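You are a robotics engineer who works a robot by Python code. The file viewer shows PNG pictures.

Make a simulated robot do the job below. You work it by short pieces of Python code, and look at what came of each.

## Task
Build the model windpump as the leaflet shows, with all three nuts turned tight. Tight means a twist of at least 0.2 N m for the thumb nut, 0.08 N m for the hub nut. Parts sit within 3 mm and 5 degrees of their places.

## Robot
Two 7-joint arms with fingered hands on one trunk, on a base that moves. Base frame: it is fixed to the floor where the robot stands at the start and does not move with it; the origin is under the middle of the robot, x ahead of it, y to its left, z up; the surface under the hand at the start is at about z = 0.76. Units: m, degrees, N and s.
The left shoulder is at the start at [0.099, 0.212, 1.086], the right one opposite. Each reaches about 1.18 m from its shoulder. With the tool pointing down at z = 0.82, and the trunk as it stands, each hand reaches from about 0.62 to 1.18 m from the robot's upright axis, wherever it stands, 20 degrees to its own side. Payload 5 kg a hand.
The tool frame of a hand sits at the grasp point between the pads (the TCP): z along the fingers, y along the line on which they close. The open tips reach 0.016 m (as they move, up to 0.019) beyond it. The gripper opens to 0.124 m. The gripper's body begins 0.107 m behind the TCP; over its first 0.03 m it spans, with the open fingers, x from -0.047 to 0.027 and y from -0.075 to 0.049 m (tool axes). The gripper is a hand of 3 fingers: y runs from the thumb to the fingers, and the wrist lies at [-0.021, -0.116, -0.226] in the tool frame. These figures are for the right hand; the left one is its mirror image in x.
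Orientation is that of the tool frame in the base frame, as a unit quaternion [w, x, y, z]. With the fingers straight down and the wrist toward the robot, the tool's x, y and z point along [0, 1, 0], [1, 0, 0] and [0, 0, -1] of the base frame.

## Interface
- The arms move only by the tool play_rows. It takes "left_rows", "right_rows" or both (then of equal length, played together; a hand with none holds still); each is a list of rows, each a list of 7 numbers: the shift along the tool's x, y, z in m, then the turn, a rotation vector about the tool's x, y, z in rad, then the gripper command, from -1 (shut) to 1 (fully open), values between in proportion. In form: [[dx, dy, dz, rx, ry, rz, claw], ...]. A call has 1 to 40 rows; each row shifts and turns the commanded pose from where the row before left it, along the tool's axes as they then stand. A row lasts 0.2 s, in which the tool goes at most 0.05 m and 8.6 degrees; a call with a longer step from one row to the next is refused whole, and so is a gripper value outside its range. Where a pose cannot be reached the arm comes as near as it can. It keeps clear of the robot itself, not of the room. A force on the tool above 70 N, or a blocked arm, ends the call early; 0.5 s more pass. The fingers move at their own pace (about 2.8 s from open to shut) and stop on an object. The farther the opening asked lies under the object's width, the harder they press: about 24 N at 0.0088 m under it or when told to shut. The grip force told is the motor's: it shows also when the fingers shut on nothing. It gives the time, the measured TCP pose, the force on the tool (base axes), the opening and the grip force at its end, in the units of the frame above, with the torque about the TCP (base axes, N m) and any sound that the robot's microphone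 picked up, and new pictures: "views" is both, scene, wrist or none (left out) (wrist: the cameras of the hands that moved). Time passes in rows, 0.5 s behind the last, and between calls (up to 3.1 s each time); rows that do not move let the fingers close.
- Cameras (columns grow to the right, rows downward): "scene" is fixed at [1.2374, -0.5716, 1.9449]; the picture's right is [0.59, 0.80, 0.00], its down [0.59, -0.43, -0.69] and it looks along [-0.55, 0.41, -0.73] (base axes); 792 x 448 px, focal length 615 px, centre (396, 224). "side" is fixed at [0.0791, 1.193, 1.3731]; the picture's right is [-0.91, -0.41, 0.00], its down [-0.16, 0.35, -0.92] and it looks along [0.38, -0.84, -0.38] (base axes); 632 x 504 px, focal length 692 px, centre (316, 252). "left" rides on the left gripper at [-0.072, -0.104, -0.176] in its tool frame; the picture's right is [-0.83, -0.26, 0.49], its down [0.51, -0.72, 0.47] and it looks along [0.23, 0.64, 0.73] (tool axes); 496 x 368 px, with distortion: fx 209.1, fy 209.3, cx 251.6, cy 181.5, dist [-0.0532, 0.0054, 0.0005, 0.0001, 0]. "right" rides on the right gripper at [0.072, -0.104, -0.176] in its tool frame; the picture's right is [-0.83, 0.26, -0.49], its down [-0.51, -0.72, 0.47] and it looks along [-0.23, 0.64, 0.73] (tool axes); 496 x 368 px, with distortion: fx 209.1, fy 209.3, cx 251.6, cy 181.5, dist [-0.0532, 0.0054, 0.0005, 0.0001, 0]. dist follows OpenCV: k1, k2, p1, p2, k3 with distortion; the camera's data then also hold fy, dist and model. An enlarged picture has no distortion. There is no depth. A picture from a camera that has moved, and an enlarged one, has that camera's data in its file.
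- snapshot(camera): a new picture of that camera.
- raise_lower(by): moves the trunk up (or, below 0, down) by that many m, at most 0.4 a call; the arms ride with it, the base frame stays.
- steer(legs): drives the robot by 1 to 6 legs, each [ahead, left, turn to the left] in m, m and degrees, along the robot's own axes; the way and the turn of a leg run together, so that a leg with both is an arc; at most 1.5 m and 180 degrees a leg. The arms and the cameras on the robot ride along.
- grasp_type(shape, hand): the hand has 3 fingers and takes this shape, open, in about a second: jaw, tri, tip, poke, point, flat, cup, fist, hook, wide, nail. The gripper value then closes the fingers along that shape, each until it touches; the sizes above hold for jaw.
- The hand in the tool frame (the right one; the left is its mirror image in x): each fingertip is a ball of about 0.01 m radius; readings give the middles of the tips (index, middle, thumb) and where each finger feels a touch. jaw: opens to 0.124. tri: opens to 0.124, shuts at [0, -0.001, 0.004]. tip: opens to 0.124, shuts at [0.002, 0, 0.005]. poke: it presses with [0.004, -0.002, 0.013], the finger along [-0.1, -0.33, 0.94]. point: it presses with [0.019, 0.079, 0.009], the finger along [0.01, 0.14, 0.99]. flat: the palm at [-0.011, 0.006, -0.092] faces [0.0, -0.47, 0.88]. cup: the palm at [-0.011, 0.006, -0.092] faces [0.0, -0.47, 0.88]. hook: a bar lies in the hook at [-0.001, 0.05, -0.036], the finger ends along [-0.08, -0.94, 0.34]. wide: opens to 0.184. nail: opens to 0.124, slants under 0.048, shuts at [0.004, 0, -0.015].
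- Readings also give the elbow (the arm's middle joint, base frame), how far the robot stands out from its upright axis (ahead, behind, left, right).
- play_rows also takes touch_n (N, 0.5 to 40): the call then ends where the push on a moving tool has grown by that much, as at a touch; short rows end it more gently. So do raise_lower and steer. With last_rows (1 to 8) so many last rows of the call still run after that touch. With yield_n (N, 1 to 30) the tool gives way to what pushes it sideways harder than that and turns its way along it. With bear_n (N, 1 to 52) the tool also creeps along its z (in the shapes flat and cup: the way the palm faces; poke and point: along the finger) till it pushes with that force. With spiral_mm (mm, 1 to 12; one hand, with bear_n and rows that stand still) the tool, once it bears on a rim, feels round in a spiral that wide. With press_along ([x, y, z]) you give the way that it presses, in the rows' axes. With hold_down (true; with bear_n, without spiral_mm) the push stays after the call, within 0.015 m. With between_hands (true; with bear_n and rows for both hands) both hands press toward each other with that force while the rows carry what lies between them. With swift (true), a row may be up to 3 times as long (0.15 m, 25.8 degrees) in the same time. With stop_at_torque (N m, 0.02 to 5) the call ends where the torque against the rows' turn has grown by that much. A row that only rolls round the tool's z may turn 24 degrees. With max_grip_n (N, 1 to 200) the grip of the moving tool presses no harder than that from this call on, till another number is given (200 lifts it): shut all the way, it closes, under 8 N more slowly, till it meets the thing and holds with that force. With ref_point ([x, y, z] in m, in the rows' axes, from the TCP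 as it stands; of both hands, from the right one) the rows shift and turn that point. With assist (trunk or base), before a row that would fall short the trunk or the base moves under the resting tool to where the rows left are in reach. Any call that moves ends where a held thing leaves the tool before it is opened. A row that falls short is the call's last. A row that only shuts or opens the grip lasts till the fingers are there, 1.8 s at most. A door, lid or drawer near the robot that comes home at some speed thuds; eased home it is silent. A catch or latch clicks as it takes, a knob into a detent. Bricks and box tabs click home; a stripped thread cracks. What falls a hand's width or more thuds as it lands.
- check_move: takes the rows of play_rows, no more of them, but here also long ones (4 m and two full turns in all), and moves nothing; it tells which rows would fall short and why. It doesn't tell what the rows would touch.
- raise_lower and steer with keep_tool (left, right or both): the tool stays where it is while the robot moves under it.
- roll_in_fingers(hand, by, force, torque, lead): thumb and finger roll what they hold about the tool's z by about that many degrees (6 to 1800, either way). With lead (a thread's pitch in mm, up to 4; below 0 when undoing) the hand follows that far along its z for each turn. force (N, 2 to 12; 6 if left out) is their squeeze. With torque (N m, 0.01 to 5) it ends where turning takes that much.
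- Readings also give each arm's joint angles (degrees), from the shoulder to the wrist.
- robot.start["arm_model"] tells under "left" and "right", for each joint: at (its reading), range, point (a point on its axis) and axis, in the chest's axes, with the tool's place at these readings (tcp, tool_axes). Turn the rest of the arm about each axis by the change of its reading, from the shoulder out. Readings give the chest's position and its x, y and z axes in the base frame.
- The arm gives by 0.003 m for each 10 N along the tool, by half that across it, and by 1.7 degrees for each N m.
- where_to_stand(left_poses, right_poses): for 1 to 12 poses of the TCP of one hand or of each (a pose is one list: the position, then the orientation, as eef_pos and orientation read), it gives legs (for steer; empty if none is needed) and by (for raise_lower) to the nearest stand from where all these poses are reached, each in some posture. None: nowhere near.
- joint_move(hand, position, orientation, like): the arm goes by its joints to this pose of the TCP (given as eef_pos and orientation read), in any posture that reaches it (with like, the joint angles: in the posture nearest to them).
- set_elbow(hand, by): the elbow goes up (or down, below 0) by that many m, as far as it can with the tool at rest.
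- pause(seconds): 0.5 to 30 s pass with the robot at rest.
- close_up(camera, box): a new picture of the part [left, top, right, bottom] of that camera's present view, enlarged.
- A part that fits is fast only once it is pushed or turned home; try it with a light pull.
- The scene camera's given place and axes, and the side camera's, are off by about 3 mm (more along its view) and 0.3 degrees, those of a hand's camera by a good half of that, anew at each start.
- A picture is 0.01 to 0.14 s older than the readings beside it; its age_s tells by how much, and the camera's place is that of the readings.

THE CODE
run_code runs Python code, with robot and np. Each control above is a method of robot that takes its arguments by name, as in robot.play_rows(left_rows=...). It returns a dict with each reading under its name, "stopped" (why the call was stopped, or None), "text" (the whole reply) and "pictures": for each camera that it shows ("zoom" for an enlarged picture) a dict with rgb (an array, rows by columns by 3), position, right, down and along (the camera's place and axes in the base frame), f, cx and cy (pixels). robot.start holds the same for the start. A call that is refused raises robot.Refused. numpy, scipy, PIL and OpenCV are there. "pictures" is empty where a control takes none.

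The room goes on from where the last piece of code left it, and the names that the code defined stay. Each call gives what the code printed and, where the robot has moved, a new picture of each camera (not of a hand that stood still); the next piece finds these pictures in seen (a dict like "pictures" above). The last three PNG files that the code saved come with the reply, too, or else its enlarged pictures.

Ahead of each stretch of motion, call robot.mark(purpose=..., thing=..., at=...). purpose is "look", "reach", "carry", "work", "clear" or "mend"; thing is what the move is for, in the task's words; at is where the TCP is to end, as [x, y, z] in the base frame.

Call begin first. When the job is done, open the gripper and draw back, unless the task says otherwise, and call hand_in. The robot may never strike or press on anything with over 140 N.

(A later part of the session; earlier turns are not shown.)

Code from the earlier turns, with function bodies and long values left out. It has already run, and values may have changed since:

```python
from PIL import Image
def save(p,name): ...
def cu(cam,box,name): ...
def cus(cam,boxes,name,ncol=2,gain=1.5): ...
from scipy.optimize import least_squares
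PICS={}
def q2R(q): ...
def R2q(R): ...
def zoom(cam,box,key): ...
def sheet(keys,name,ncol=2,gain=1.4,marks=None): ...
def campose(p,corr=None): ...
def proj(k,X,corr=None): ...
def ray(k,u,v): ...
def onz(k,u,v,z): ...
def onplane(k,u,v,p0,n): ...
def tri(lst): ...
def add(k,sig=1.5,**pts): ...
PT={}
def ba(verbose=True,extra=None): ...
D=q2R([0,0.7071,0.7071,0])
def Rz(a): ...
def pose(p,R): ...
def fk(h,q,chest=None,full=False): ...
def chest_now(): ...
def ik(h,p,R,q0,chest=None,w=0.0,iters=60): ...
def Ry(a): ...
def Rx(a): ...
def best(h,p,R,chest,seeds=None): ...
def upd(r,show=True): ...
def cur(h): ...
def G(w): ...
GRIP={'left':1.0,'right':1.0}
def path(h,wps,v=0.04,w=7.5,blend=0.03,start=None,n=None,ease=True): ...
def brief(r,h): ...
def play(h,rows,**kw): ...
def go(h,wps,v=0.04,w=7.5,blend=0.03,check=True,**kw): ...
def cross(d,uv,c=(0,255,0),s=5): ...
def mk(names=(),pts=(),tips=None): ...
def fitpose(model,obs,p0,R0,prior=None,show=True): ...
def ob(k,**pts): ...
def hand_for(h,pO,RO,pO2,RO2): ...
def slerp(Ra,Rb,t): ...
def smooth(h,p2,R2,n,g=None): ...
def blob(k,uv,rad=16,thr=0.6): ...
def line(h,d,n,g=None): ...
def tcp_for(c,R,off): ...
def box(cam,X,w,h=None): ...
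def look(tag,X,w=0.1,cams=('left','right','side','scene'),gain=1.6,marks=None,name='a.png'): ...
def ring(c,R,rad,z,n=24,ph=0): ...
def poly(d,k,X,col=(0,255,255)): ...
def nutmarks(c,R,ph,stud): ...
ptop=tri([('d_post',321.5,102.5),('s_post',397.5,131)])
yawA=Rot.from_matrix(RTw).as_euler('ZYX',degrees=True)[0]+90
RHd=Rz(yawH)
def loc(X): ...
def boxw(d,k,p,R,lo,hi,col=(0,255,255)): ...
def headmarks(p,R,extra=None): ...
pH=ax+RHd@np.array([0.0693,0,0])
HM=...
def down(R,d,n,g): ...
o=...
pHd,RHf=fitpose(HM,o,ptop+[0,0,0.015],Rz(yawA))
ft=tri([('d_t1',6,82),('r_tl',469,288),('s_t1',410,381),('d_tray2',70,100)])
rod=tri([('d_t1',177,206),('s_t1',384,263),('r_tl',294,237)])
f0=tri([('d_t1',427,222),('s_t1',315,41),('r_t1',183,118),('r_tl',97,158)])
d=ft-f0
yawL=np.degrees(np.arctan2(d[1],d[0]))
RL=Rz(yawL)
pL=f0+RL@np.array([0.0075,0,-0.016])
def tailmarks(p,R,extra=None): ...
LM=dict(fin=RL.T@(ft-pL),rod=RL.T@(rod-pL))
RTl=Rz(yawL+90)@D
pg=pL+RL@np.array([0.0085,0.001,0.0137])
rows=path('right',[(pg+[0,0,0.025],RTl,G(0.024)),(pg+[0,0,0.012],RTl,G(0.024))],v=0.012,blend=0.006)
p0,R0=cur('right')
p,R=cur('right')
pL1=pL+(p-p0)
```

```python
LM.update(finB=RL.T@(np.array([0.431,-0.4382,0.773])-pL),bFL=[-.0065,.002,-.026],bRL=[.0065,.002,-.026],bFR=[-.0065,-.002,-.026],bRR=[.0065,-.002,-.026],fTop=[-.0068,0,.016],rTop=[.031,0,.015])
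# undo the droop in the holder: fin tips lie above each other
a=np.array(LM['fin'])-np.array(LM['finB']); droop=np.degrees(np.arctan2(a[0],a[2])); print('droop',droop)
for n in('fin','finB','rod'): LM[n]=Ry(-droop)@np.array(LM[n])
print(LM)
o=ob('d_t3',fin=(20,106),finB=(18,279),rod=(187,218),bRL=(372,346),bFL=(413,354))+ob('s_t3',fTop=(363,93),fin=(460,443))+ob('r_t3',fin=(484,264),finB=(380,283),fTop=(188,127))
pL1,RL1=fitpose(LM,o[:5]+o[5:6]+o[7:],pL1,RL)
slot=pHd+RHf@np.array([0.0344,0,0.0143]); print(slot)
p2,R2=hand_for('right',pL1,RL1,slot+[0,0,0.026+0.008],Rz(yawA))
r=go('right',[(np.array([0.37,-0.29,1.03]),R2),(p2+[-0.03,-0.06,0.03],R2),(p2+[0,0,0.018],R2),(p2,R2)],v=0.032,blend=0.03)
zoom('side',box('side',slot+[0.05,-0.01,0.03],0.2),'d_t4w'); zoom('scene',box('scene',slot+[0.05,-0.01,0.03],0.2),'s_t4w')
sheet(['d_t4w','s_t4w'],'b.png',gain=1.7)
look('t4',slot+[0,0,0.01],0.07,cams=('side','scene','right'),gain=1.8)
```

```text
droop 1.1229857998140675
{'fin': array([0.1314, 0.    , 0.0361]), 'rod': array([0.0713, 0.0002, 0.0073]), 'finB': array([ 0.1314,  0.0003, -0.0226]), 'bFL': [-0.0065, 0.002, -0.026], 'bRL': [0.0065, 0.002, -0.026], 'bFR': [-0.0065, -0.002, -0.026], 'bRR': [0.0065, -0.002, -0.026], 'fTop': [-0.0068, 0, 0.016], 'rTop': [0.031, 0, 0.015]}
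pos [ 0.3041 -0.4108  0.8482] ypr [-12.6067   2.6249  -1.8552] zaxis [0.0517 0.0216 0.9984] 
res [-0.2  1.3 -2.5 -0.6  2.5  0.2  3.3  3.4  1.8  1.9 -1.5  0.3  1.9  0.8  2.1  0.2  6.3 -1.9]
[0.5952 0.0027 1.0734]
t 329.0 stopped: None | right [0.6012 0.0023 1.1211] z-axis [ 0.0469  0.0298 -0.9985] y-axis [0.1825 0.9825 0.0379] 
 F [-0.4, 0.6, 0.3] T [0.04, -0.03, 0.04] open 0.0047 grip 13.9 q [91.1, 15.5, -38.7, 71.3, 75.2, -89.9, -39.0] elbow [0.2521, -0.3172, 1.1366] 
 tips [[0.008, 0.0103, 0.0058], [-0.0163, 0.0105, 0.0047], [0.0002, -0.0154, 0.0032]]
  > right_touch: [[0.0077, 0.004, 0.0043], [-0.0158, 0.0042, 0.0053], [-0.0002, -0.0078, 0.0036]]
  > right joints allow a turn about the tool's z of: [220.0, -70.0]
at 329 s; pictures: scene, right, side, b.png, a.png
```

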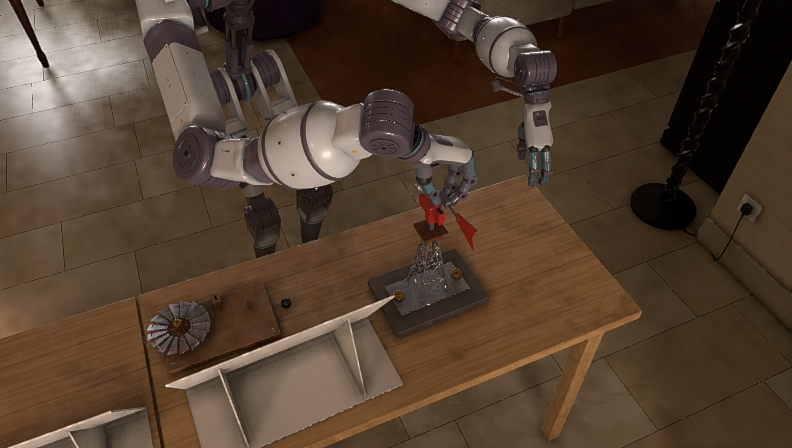

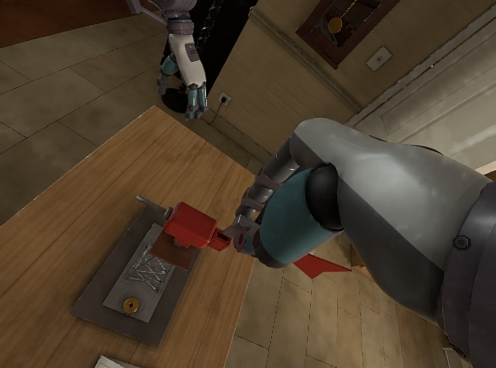

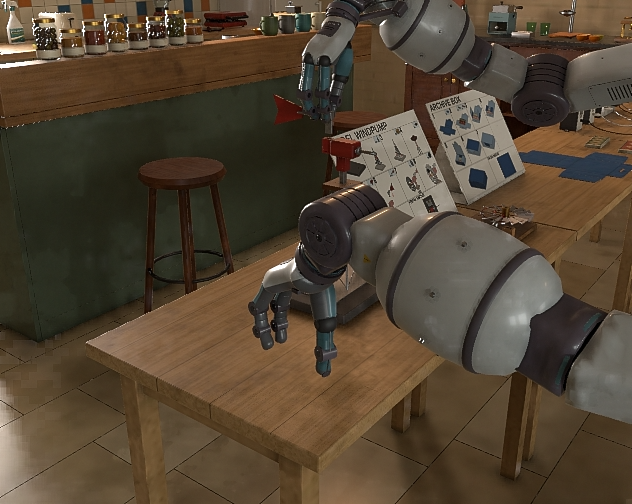

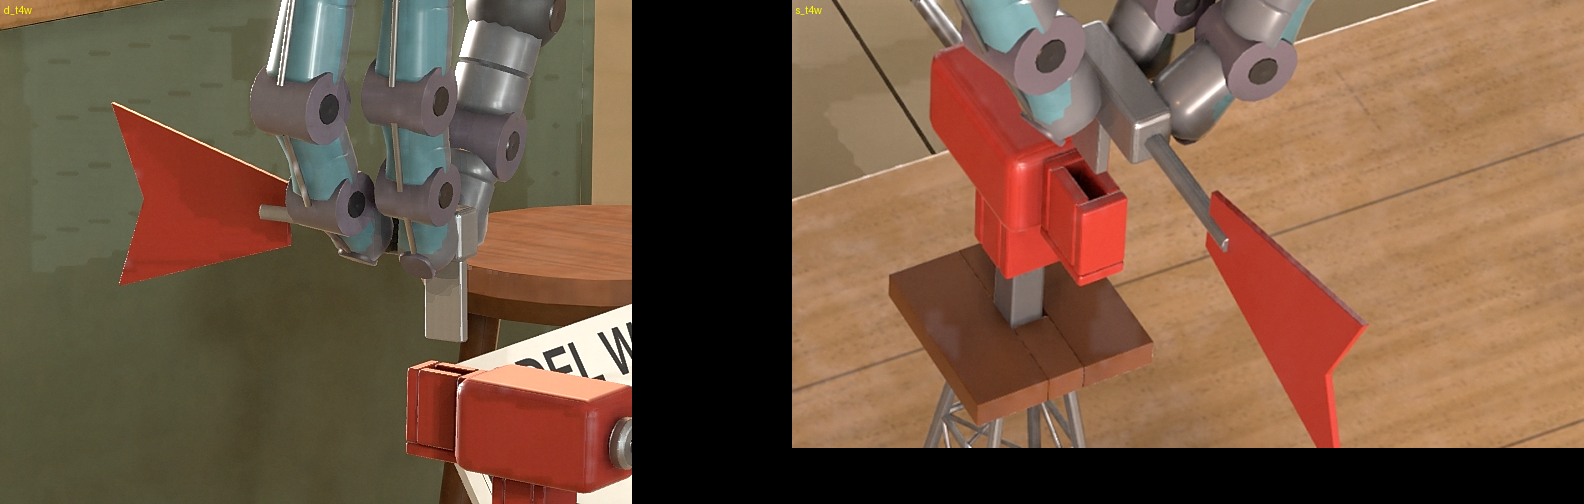

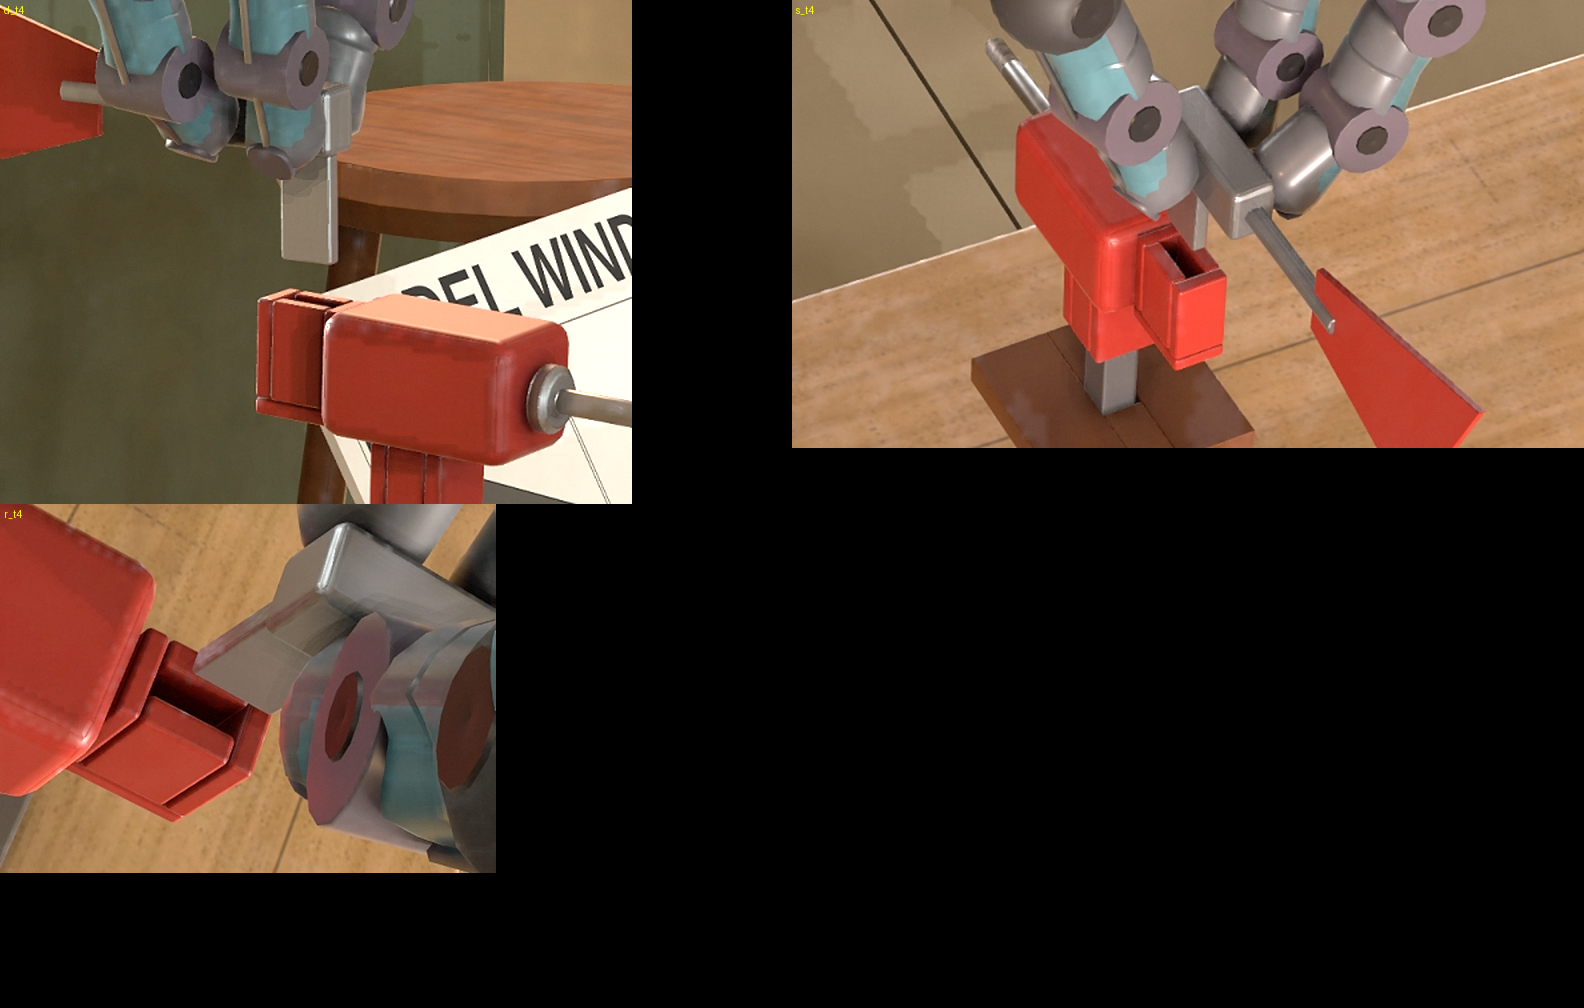

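```python
def crop(k,b,s,gain=1.8,marks=None):
    a=np.asarray(PICS[k]['rgb']).astype(float)/255; a=np.clip((a**0.8)*gain/1.2,0,1)
    im=Image.fromarray((a*255).astype('uint8')).crop(b).resize(((b[2]-b[0])*s,(b[3]-b[1])*s),Image.LANCZOS)
    p=dict(PICS[k]); p['rgb']=np.asarray(Image.fromarray(np.asarray(PICS[k]['rgb']).astype('uint8')).crop(b).resize(im.size,Image.LANCZOS)); p['f']=p['f']*s; p['cx']=(p['cx']-b[0])*s; p['cy']=(p['cy']-b[1])*s
    PICS[k+'x']=p; return k+'x'
ks=[crop('r_t4',(110,100,310,300),3),crop('s_t4',(335,180,455,300),5),crop('d_t4',(245,220,365,340),5)]
sheet(ks,'a.png',ncol=3,gain=1.8)
```

```text
at 329 s; pictures: a.png
```

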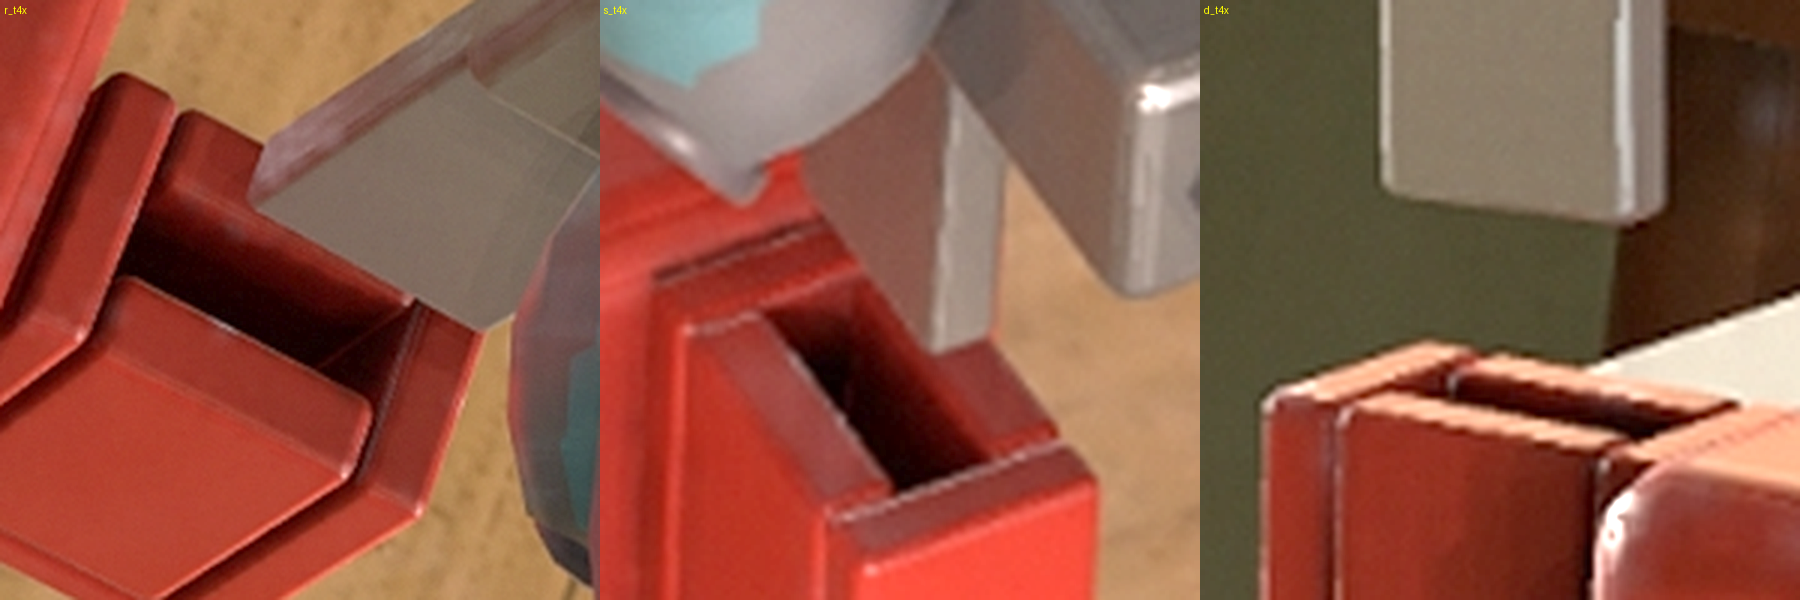

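```python
def fitrect(obs,p0,yaw,dims):
    sg=dict(FR=(-1,-1),FL=(-1,1),RR=(1,-1),RL=(1,1))
    def res(x):
        r=[]
        for k,n,u,v in obs:
            w={'r':1.0,'s':0.8,'d':0.8}[k[0]]
            r+=list(w*(proj(k,x[:3]+Rz(yaw)@np.array([sg[n][0]*x[3]/2,sg[n][1]*x[4]/2,0]))-[u,v]))
        return r
    s=least_squares(res,np.r_[p0,dims],x_scale=0.001); print(s.x[:3],'dims',s.x[3:]*1000,np.round(s.fun)); return s.x[:3]
so=ob('r_t4x',FR=(124,272),FL=(158,172),RR=(382,403),RL=(418,303))+ob('s_t4x',FR=(160,313),FL=(250,283),RR=(295,496),RL=(390,463))+ob('d_t4x',RL=(185,388),RR=(250,368),FL=(440,437),FR=(500,415))
to=ob('r_t4x',FR=(246,202),FL=(266,140),RR=(482,335))+ob('s_t4x',RR=(330,357),RL=(396,337),FR=(200,187))+ob('d_t4x',RL=(181,190),FL=(424,226),FR=(468,212))
S_=fitrect(so,slot,yawA,[.014,.005]); T_=fitrect(to,slot+[0,0,.008],yawA,[.013,.004]); print('tang-slot (head axes) mm',Rz(yawA).T@(T_-S_)*1000)
o=ob('d_t4w',fin=(113,102),finB=(120,284),rod=(260,212))+ob('s_t4w',fin=(575,324))+ob('d_t4',bRL=(281,258),bFL=(329,265),bFR=(338,262))+ob('s_t4',bRR=(401,251),bRL=(414,247),fTop=(398,90),rTop=(465,187))
pL2,RL2=fitpose(LM,o,slot+[0,0,.034],Rz(yawA))
print('tang dir side',onplane('d_t4',281,180,T_+Rz(yawA)@[0,.002,0],Rz(yawA)[:,1])-onplane('d_t4',281,258,T_+Rz(yawA)@[0,.002,0],Rz(yawA)[:,1]))
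print('tang dir scene',onplane('s_t4x',345,90,T_+Rz(yawA)@[.0065,0,0],Rz(yawA)[:,0])-onplane('s_t4x',330,355,T_+Rz(yawA)@[.0065,0,0],Rz(yawA)[:,0]))
```

```text
[0.5938 0.0033 1.0721] dims [14.5835  5.379 ] [ 13.   2.  18.   5.   8.   7.   7.  10.  -1. -12.   3. -14.   3.  -8.   3.  -8.   9.  15.   7.  14.  10.   8.  12.   8.]
[0.5947 0.0033 1.0816] dims [13.7196  3.669 ] [  8.   5.  14.   0.  15.   5.   1.  -5.   1.  -7.  -0. -11.  12.  11.  11.  11.  10.  11.]
tang-slot (head axes) mm [0.915  0.2152 9.5523]
pos [0.5954 0.0039 1.108 ] ypr [-11.0817   0.2151  -1.4133] zaxis [0.0084 0.0235 0.9997] 
res [-0.3 -0.4 -0.1 -3.8  2.5 -2.1  1.3  2.4  2.4  1.3 -0.2  1.2  0.4  0.7 -0.2 -1.5  1.1 -2.1 -2.7 -1.3  4.3  4.7]
tang dir side [ 0.0001 -0.      0.0185]
tang dir scene [-0.     -0.0002  0.0185]
at 329 s; pictures: none, as the robot has not moved
```

```python
p0,_=cur('right')
dd=Rz(yawA)@np.array([-0.0009,-0.0002,0])
rows=line('right',dd+[0,0,-0.006],2)+line('right',[0,0,-0.009],7)
r=play('right',rows,touch_n=2.5)
print(cur('right')[0]-p0)
look('t5',slot+[0,0,0.01],0.07,cams=('side','scene','right'),gain=1.8)
```

```text
t 331.1 stopped: None | right [0.6002 0.0028 1.1062] z-axis [ 0.0467  0.0279 -0.9985] y-axis [0.1806 0.9829 0.0359] 
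 F [-0.3, 0.5, 0.5] T [0.02, -0.04, 0.0] open 0.0047 grip 13.8 q [89.9, 15.8, -38.8, 71.9, 74.9, -89.1, -39.4] elbow [0.2499, -0.3218, 1.127] 
 tips [[0.0085, 0.0103, 0.005], [-0.0163, 0.0105, 0.0047], [0.0002, -0.0154, 0.0032]]
  > right_touch: [[0.0097, 0.0028, 0.0051], [-0.0155, 0.0033, 0.0056], [0.0011, -0.0073, 0.0032]]
  > right joints allow a turn about the tool's z of: [220.0, -70.0]
[-0.001   0.0005 -0.0149]
at 331 s; pictures: scene, right, side, a.png
```

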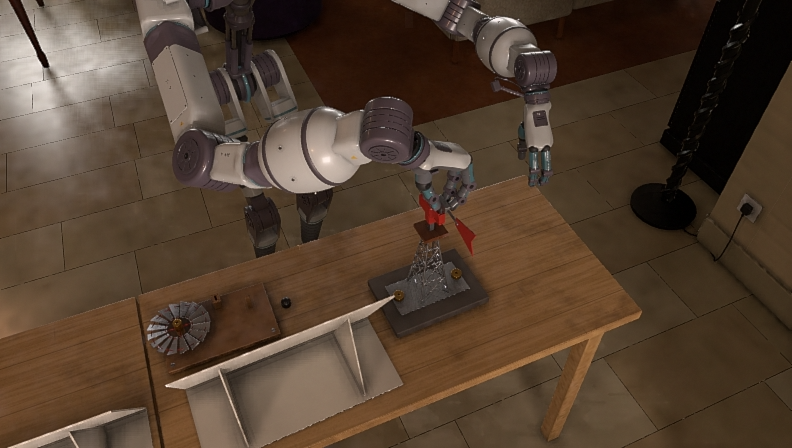

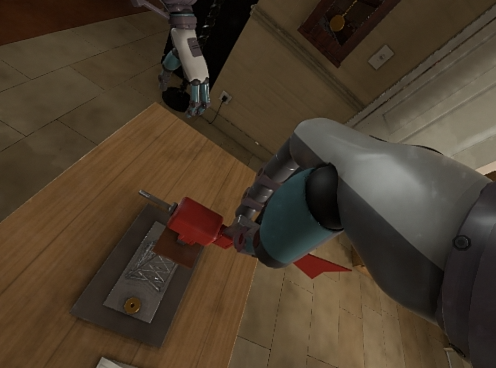

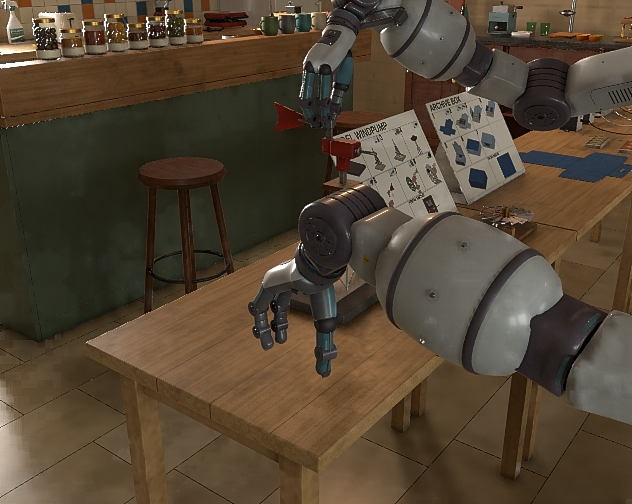

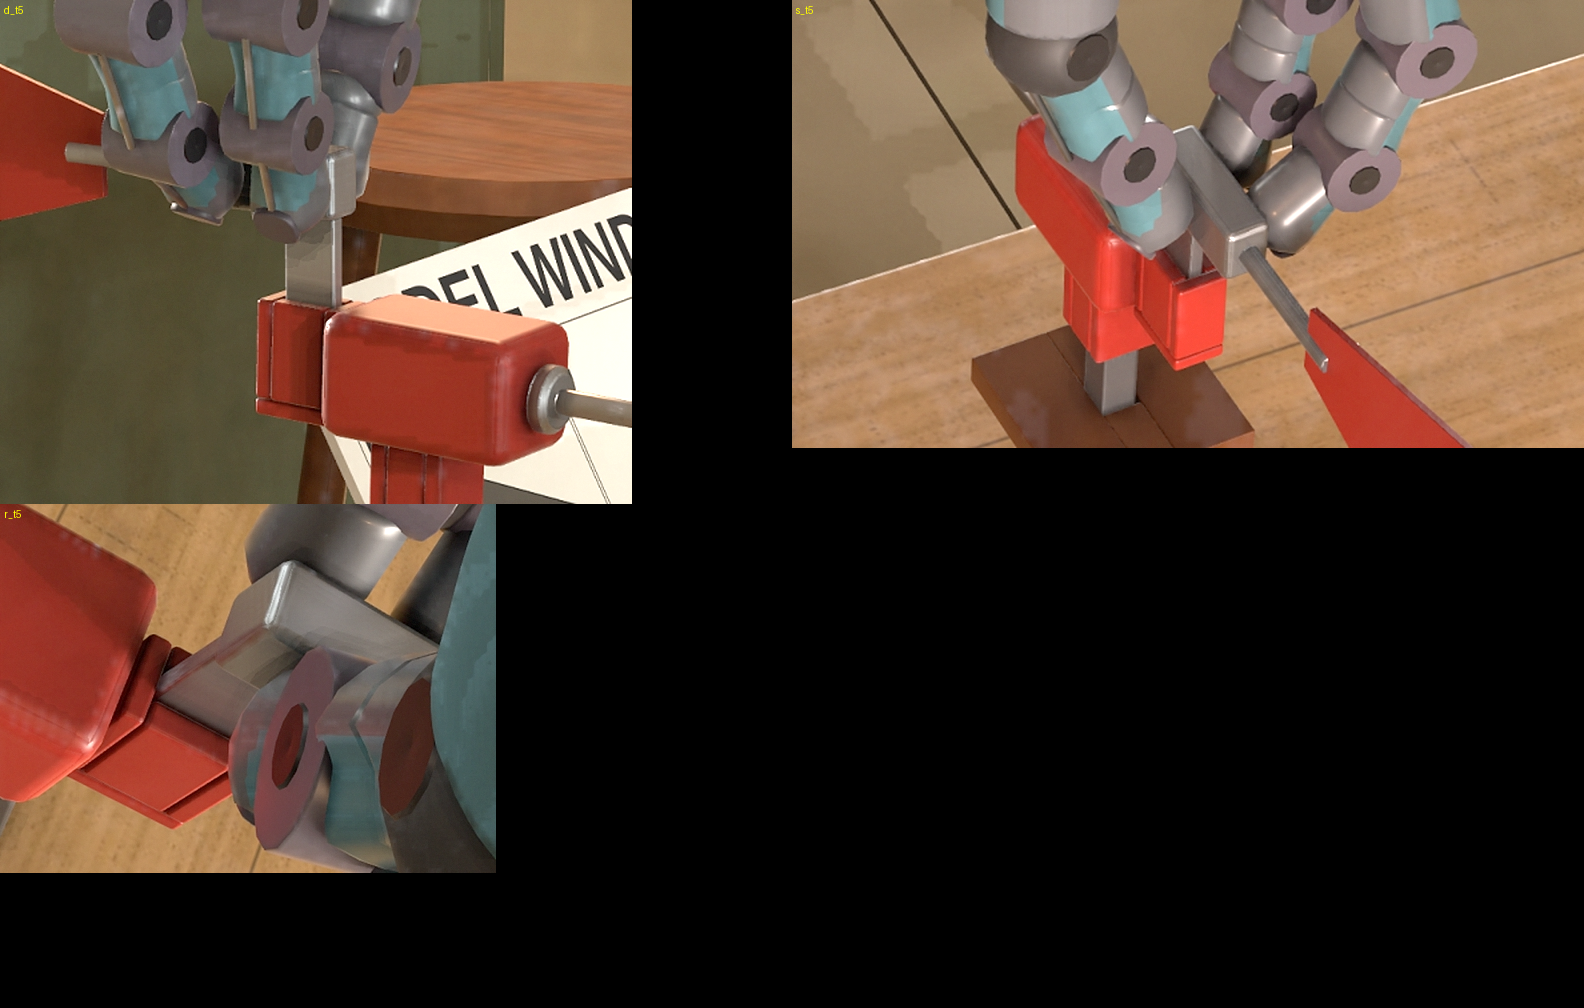

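```python
r=play('right',line('right',[0,0,-0.014],4)+line('right',[0,0,-0.010],7),touch_n=5)
print(cur('right')[0]-p0)
look('t6',slot+[0,0,0.005],0.07,cams=('side','scene','right'),gain=1.8)
```

```text
t 333.8 stopped: stopped in row 11 (right hand): the force on the tool changed by as much as was asked; the commanded pose now lies on the row's line, as far along as the tool got | right [0.6014 0.0035 1.087 ] z-axis [ 0.0467  0.0279 -0.9985] y-axis [0.1806 0.9829 0.0359] 
 F [1.5, -0.6, 1.0] T [-0.02, -0.04, 0.03] open 0.0051 grip 13.8 q [88.5, 15.9, -39.0, 72.1, 74.3, -88.1, -40.1] elbow [0.245, -0.3219, 1.1162] 
 tips [[0.0085, 0.0103, 0.005], [-0.0149, 0.01, 0.0048], [0.0002, -0.0154, 0.0032]]
  > right_touch: [[0.0088, 0.0034, 0.0048], [-0.0151, 0.0042, 0.0048], [-0.0004, -0.0091, 0.0037]]
  > right joints allow a turn about the tool's z of: [220.0, -70.0]
  > stopped in row 11 (right hand): the force on the tool changed by as much as was asked; the commanded pose now lies on the row's line, as far along as the tool got
[ 0.0002  0.0012 -0.0341]
at 334 s; pictures: scene, right, side, a.png
```

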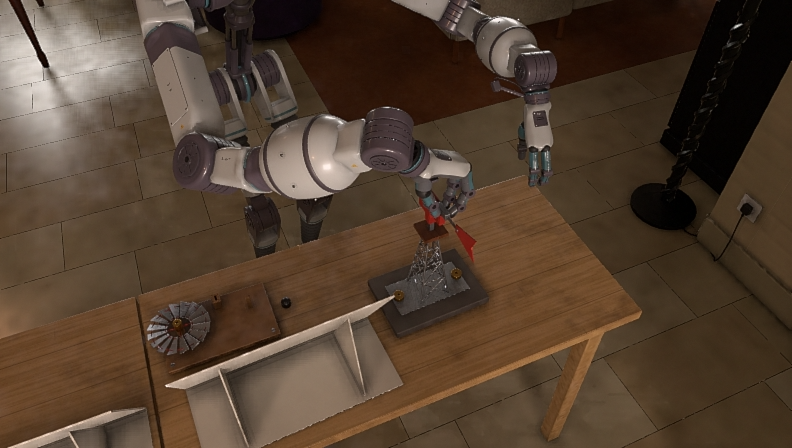

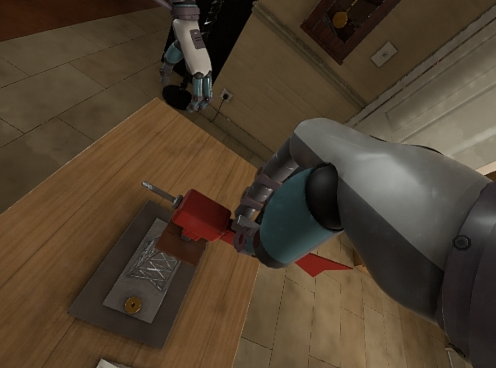

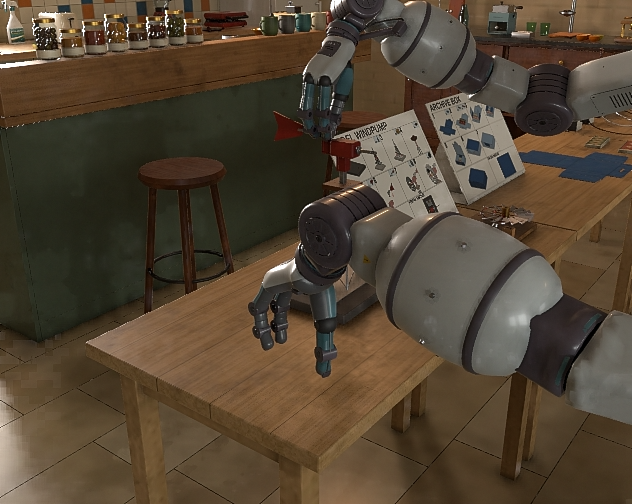

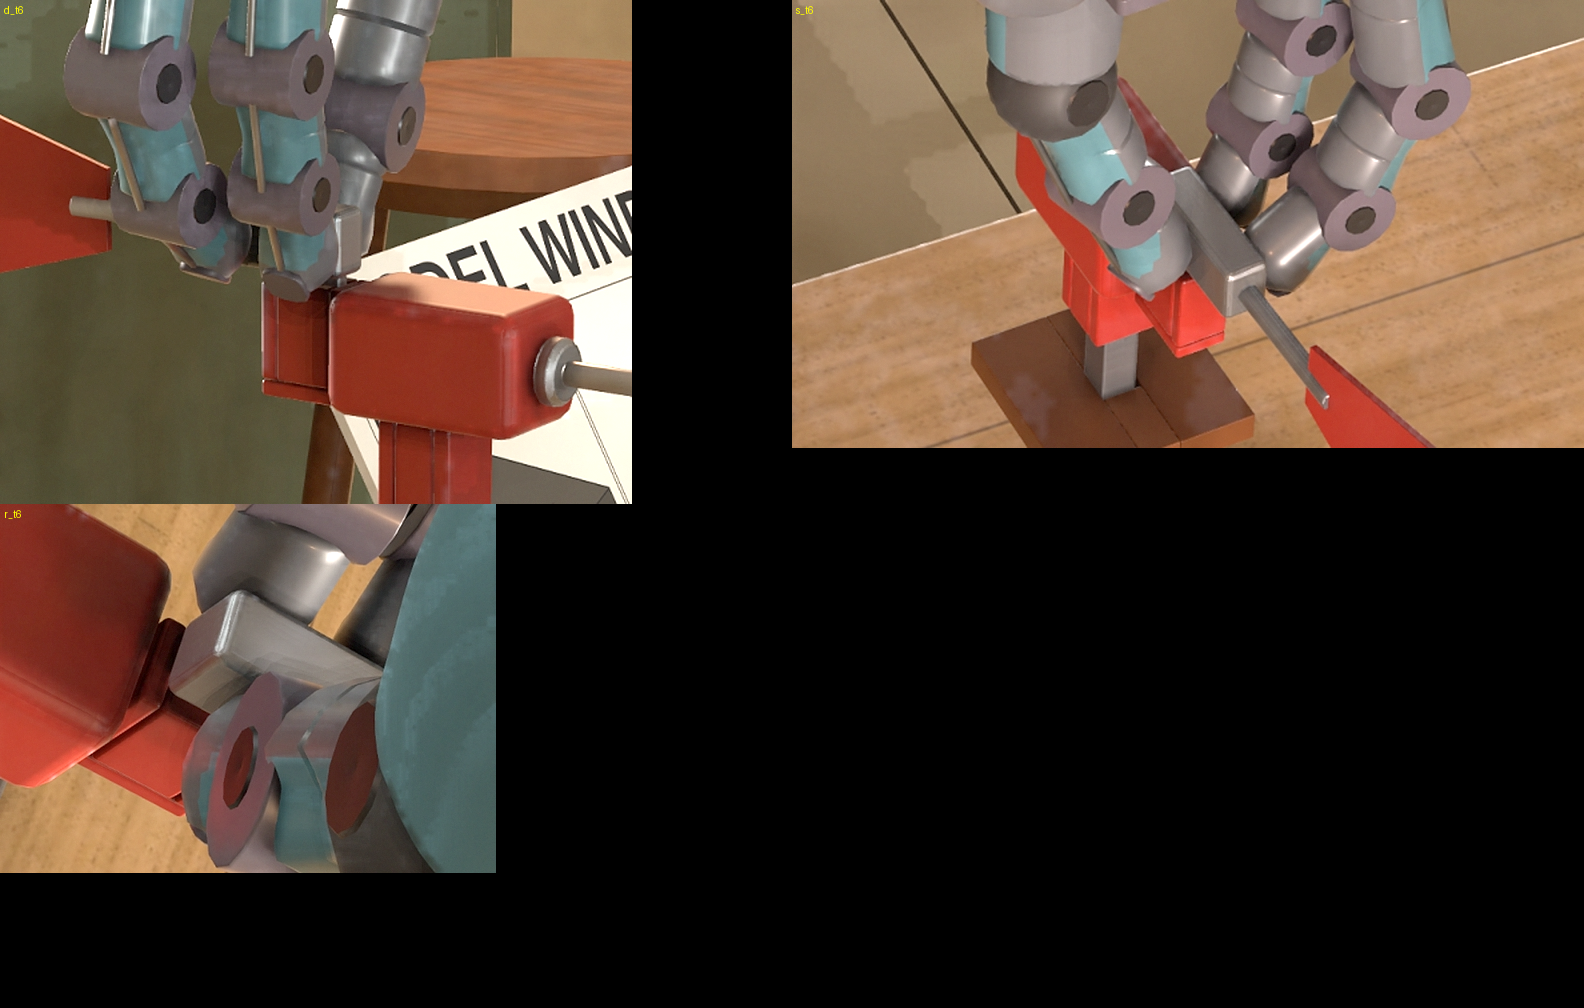

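```python
p,R=cur('right'); wh=PT['whub']; RW=Rz(yawA+90)@D
robot.mark(purpose='clear',thing='tail',at=(p+[0,0,0.045]).tolist())
GRIP['right']=G(0.035)
r=play('right',[[0,0,0,0,0,0,G(0.035)]]+line('right',[0,0,0.04],2))
p,R=cur('right')
robot.mark(purpose='reach',thing='wheel',at=[float(wh[0]),float(wh[1]),0.812])
r=go('right',[(np.array([0.48,-0.15,1.11]),RW),(wh+[0.01,0.02,0.14],RW),(wh+[0,0,0.09],RW)],v=0.04,blend=0.03)
zoom('right',box('right',wh-[0,0,0.02],0.17),'r_w1'); zoom('scene',box('scene',wh-[0,0,0.015],0.22),'s_w1'); zoom('side',box('side',wh-[0,0,0.015],0.17),'d_w1'); zoom('right',box('right',wh-[0,0,0.012],0.07),'r_w1z')
sheet(['r_w1','s_w1','d_w1','r_w1z'],'a.png',gain=1.8,marks=mk(['whub']))
look('t7',pHd+[0.03,0,0.0],0.25,cams=('side','scene'),gain=1.7,name='b.png')
```

```text
t 336.2 stopped: None | right [0.6007 0.0049 1.1275] z-axis [ 0.0467  0.0279 -0.9985] y-axis [0.1784 0.9833 0.0358] 
 F [0.5, 0.3, -0.4] T [0.0, 0.03, -0.03] open 0.0351 grip 0.0 q [91.2, 15.3, -38.3, 71.8, 75.0, -90.4, -38.5] elbow [0.2541, -0.3146, 1.1358] 
 tips [[0.0089, 0.0271, 0.0055], [-0.0145, 0.0269, 0.0059], [-0.0004, -0.0297, 0.0035]]
  > right joints allow a turn about the tool's z of: [220.0, -70.0]
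t 340.2 stopped: None | right [ 0.3309 -0.5106  0.9054] z-axis [ 0.0018 -0.0022 -1.    ] y-axis [ 0.1773  0.9842 -0.0018] 
 F [0.3, 0.0, -0.9] T [-0.02, 0.04, -0.01] open 0.0351 grip 0.1 q [35.4, 63.1, -5.5, 93.2, 99.4, -87.9, -72.3] elbow [-0.1087, -0.6368, 1.0782] 
 tips [[0.0089, 0.0271, 0.0055], [-0.0145, 0.0269, 0.0059], [-0.0004, -0.0297, 0.0035]]
  > right joints allow a turn about the tool's z of: [210.0, -120.0]
at 340 s; pictures: scene, right, side, a.png, b.png
```

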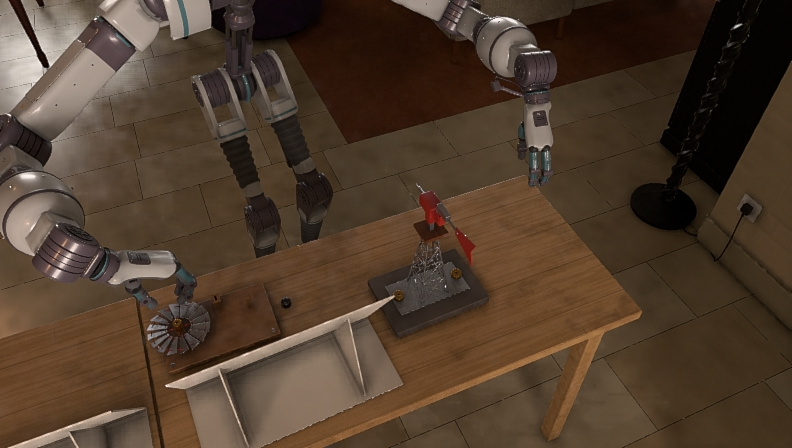

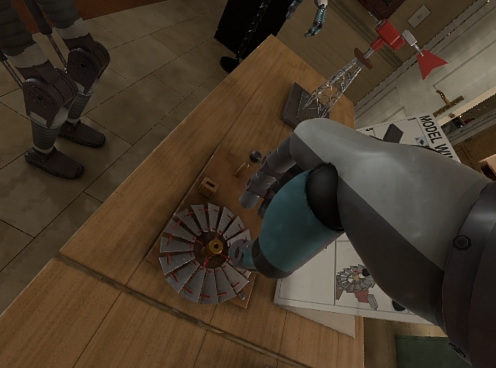

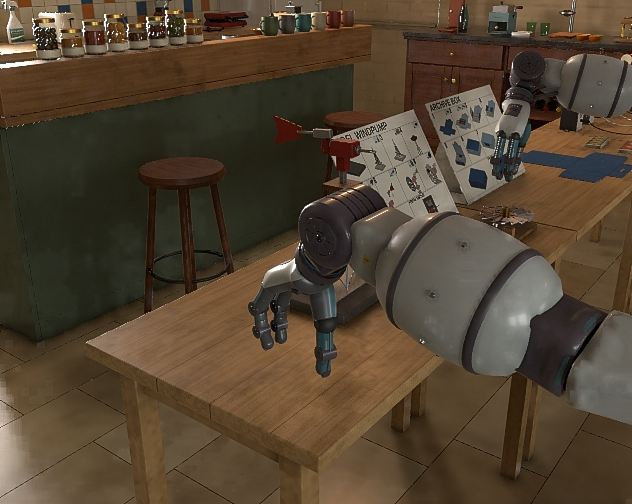

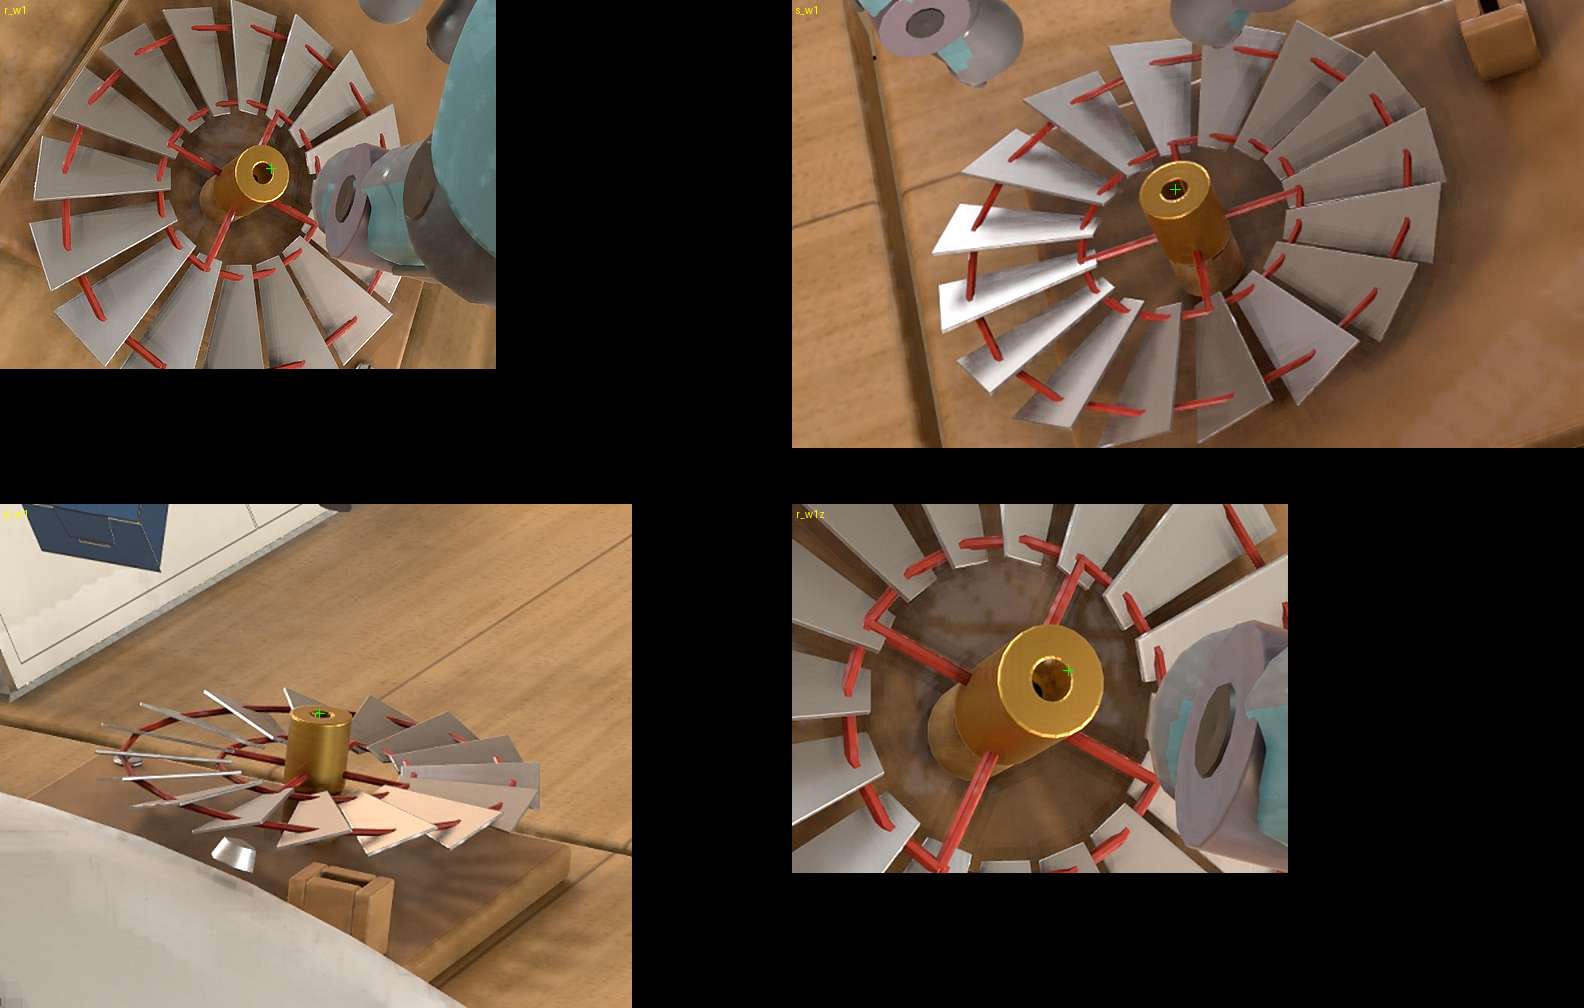

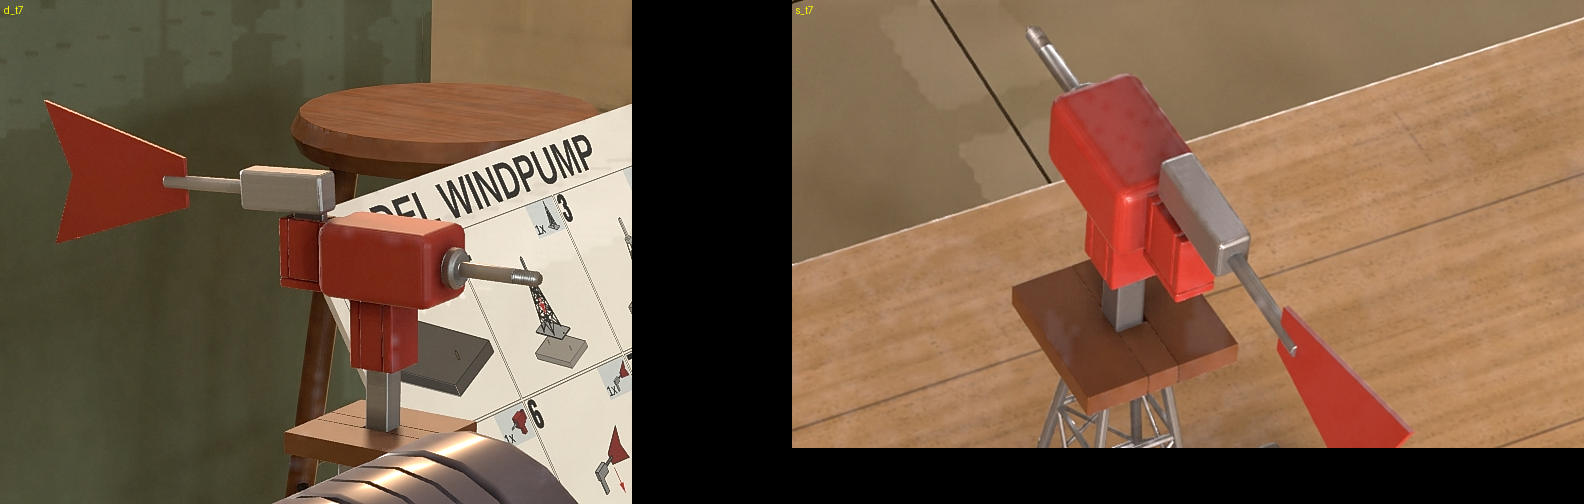

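```python
wt=tri([('s_w1',382,189),('d_w1',320,209)]); wr=onz('r_w1z',260,175,wt[2]); print(wt,wr)
for nm,a,b in [('+y',(290,56),(508,189)),('-x',(77,120),(381,144)),('+x',(365,278),(416,311)),('-y',(150,362),(288,260))]:
    print(nm,(onplane('r_w1z',*a,wr,[0,0,1])*0+tri([('r_w1z',*a),('s_w1',*b)])-wt)*1000)
print('hub r',np.linalg.norm(onz('r_w1z',207,175,wt[2])-wr),np.linalg.norm(onz('r_w1z',260,121,wt[2])-wr),'bore',np.linalg.norm(onz('r_w1z',240,175,wt[2])-wr))
print('spoke at hub (side)',onplane('d_w1',305,275,wt+RHd@[0,0.009,0],RHd[:,1])-wt,'ring',onplane('d_w1',222,256,wt,RHd[:,1])-wt,onplane('d_w1',124,250,wt,RHd[:,1])-wt)
r=upd(robot.grasp_type(shape='tip',hand='right'),False); GRIP['right']=1.0
pg=tcp_for((wr*0.7+wt*0.3),RW,[0.0015,-0.0012,0]); pg[2]=wt[2]-0.0012
r=go('right',[(pg+[0,0,0.04],RW,G(0.03)),(pg+[0,0,0.018],RW,G(0.03))],v=0.012,blend=0.008)
look('w2',wt-[0,0,0.005],0.07,cams=('right','scene','side'),marks=mk(pts=[wt],tips='right')); print(pg)
```

```text
[ 0.3309 -0.5098  0.8143] [ 0.3285 -0.5119  0.8143]
+y [  4.8902  28.7208 -20.2143]
-x [-30.7726   5.9694 -20.4737]
+x [ 27.6666  -7.6169 -19.8875]
-y [ -8.2101 -29.8274 -19.0308]
hub r 0.009337117614748957 0.00910506610991349 bore 0.003559637004268041
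spoke at hub (side) [ 0.0011  0.009  -0.0193] ring [ 0.0297 -0.0063 -0.0219] [ 0.0619 -0.0131 -0.0266]
t 343.3 stopped: None | right [ 0.3298 -0.5125  0.8318] z-axis [ 0.  0. -1.] y-axis [0.1871 0.9823 0.    ] 
 F [-1.0, 0.2, -0.2] T [0.01, 0.04, -0.02] open 0.036 grip 7.3 q [33.0, 59.8, -7.3, 89.4, 96.1, -84.5, -76.8] elbow [-0.1132, -0.6256, 1.052] 
 tips [[0.0019, 0.0246, 0.0049], [-0.0142, -0.0045, -0.0573], [0.0, -0.0296, 0.003]]
  > right joints allow a turn about the tool's z of: [160.0, -120.0]
[ 0.3309 -0.5104  0.8131]
at 343 s; pictures: scene, right, side, a.png
```

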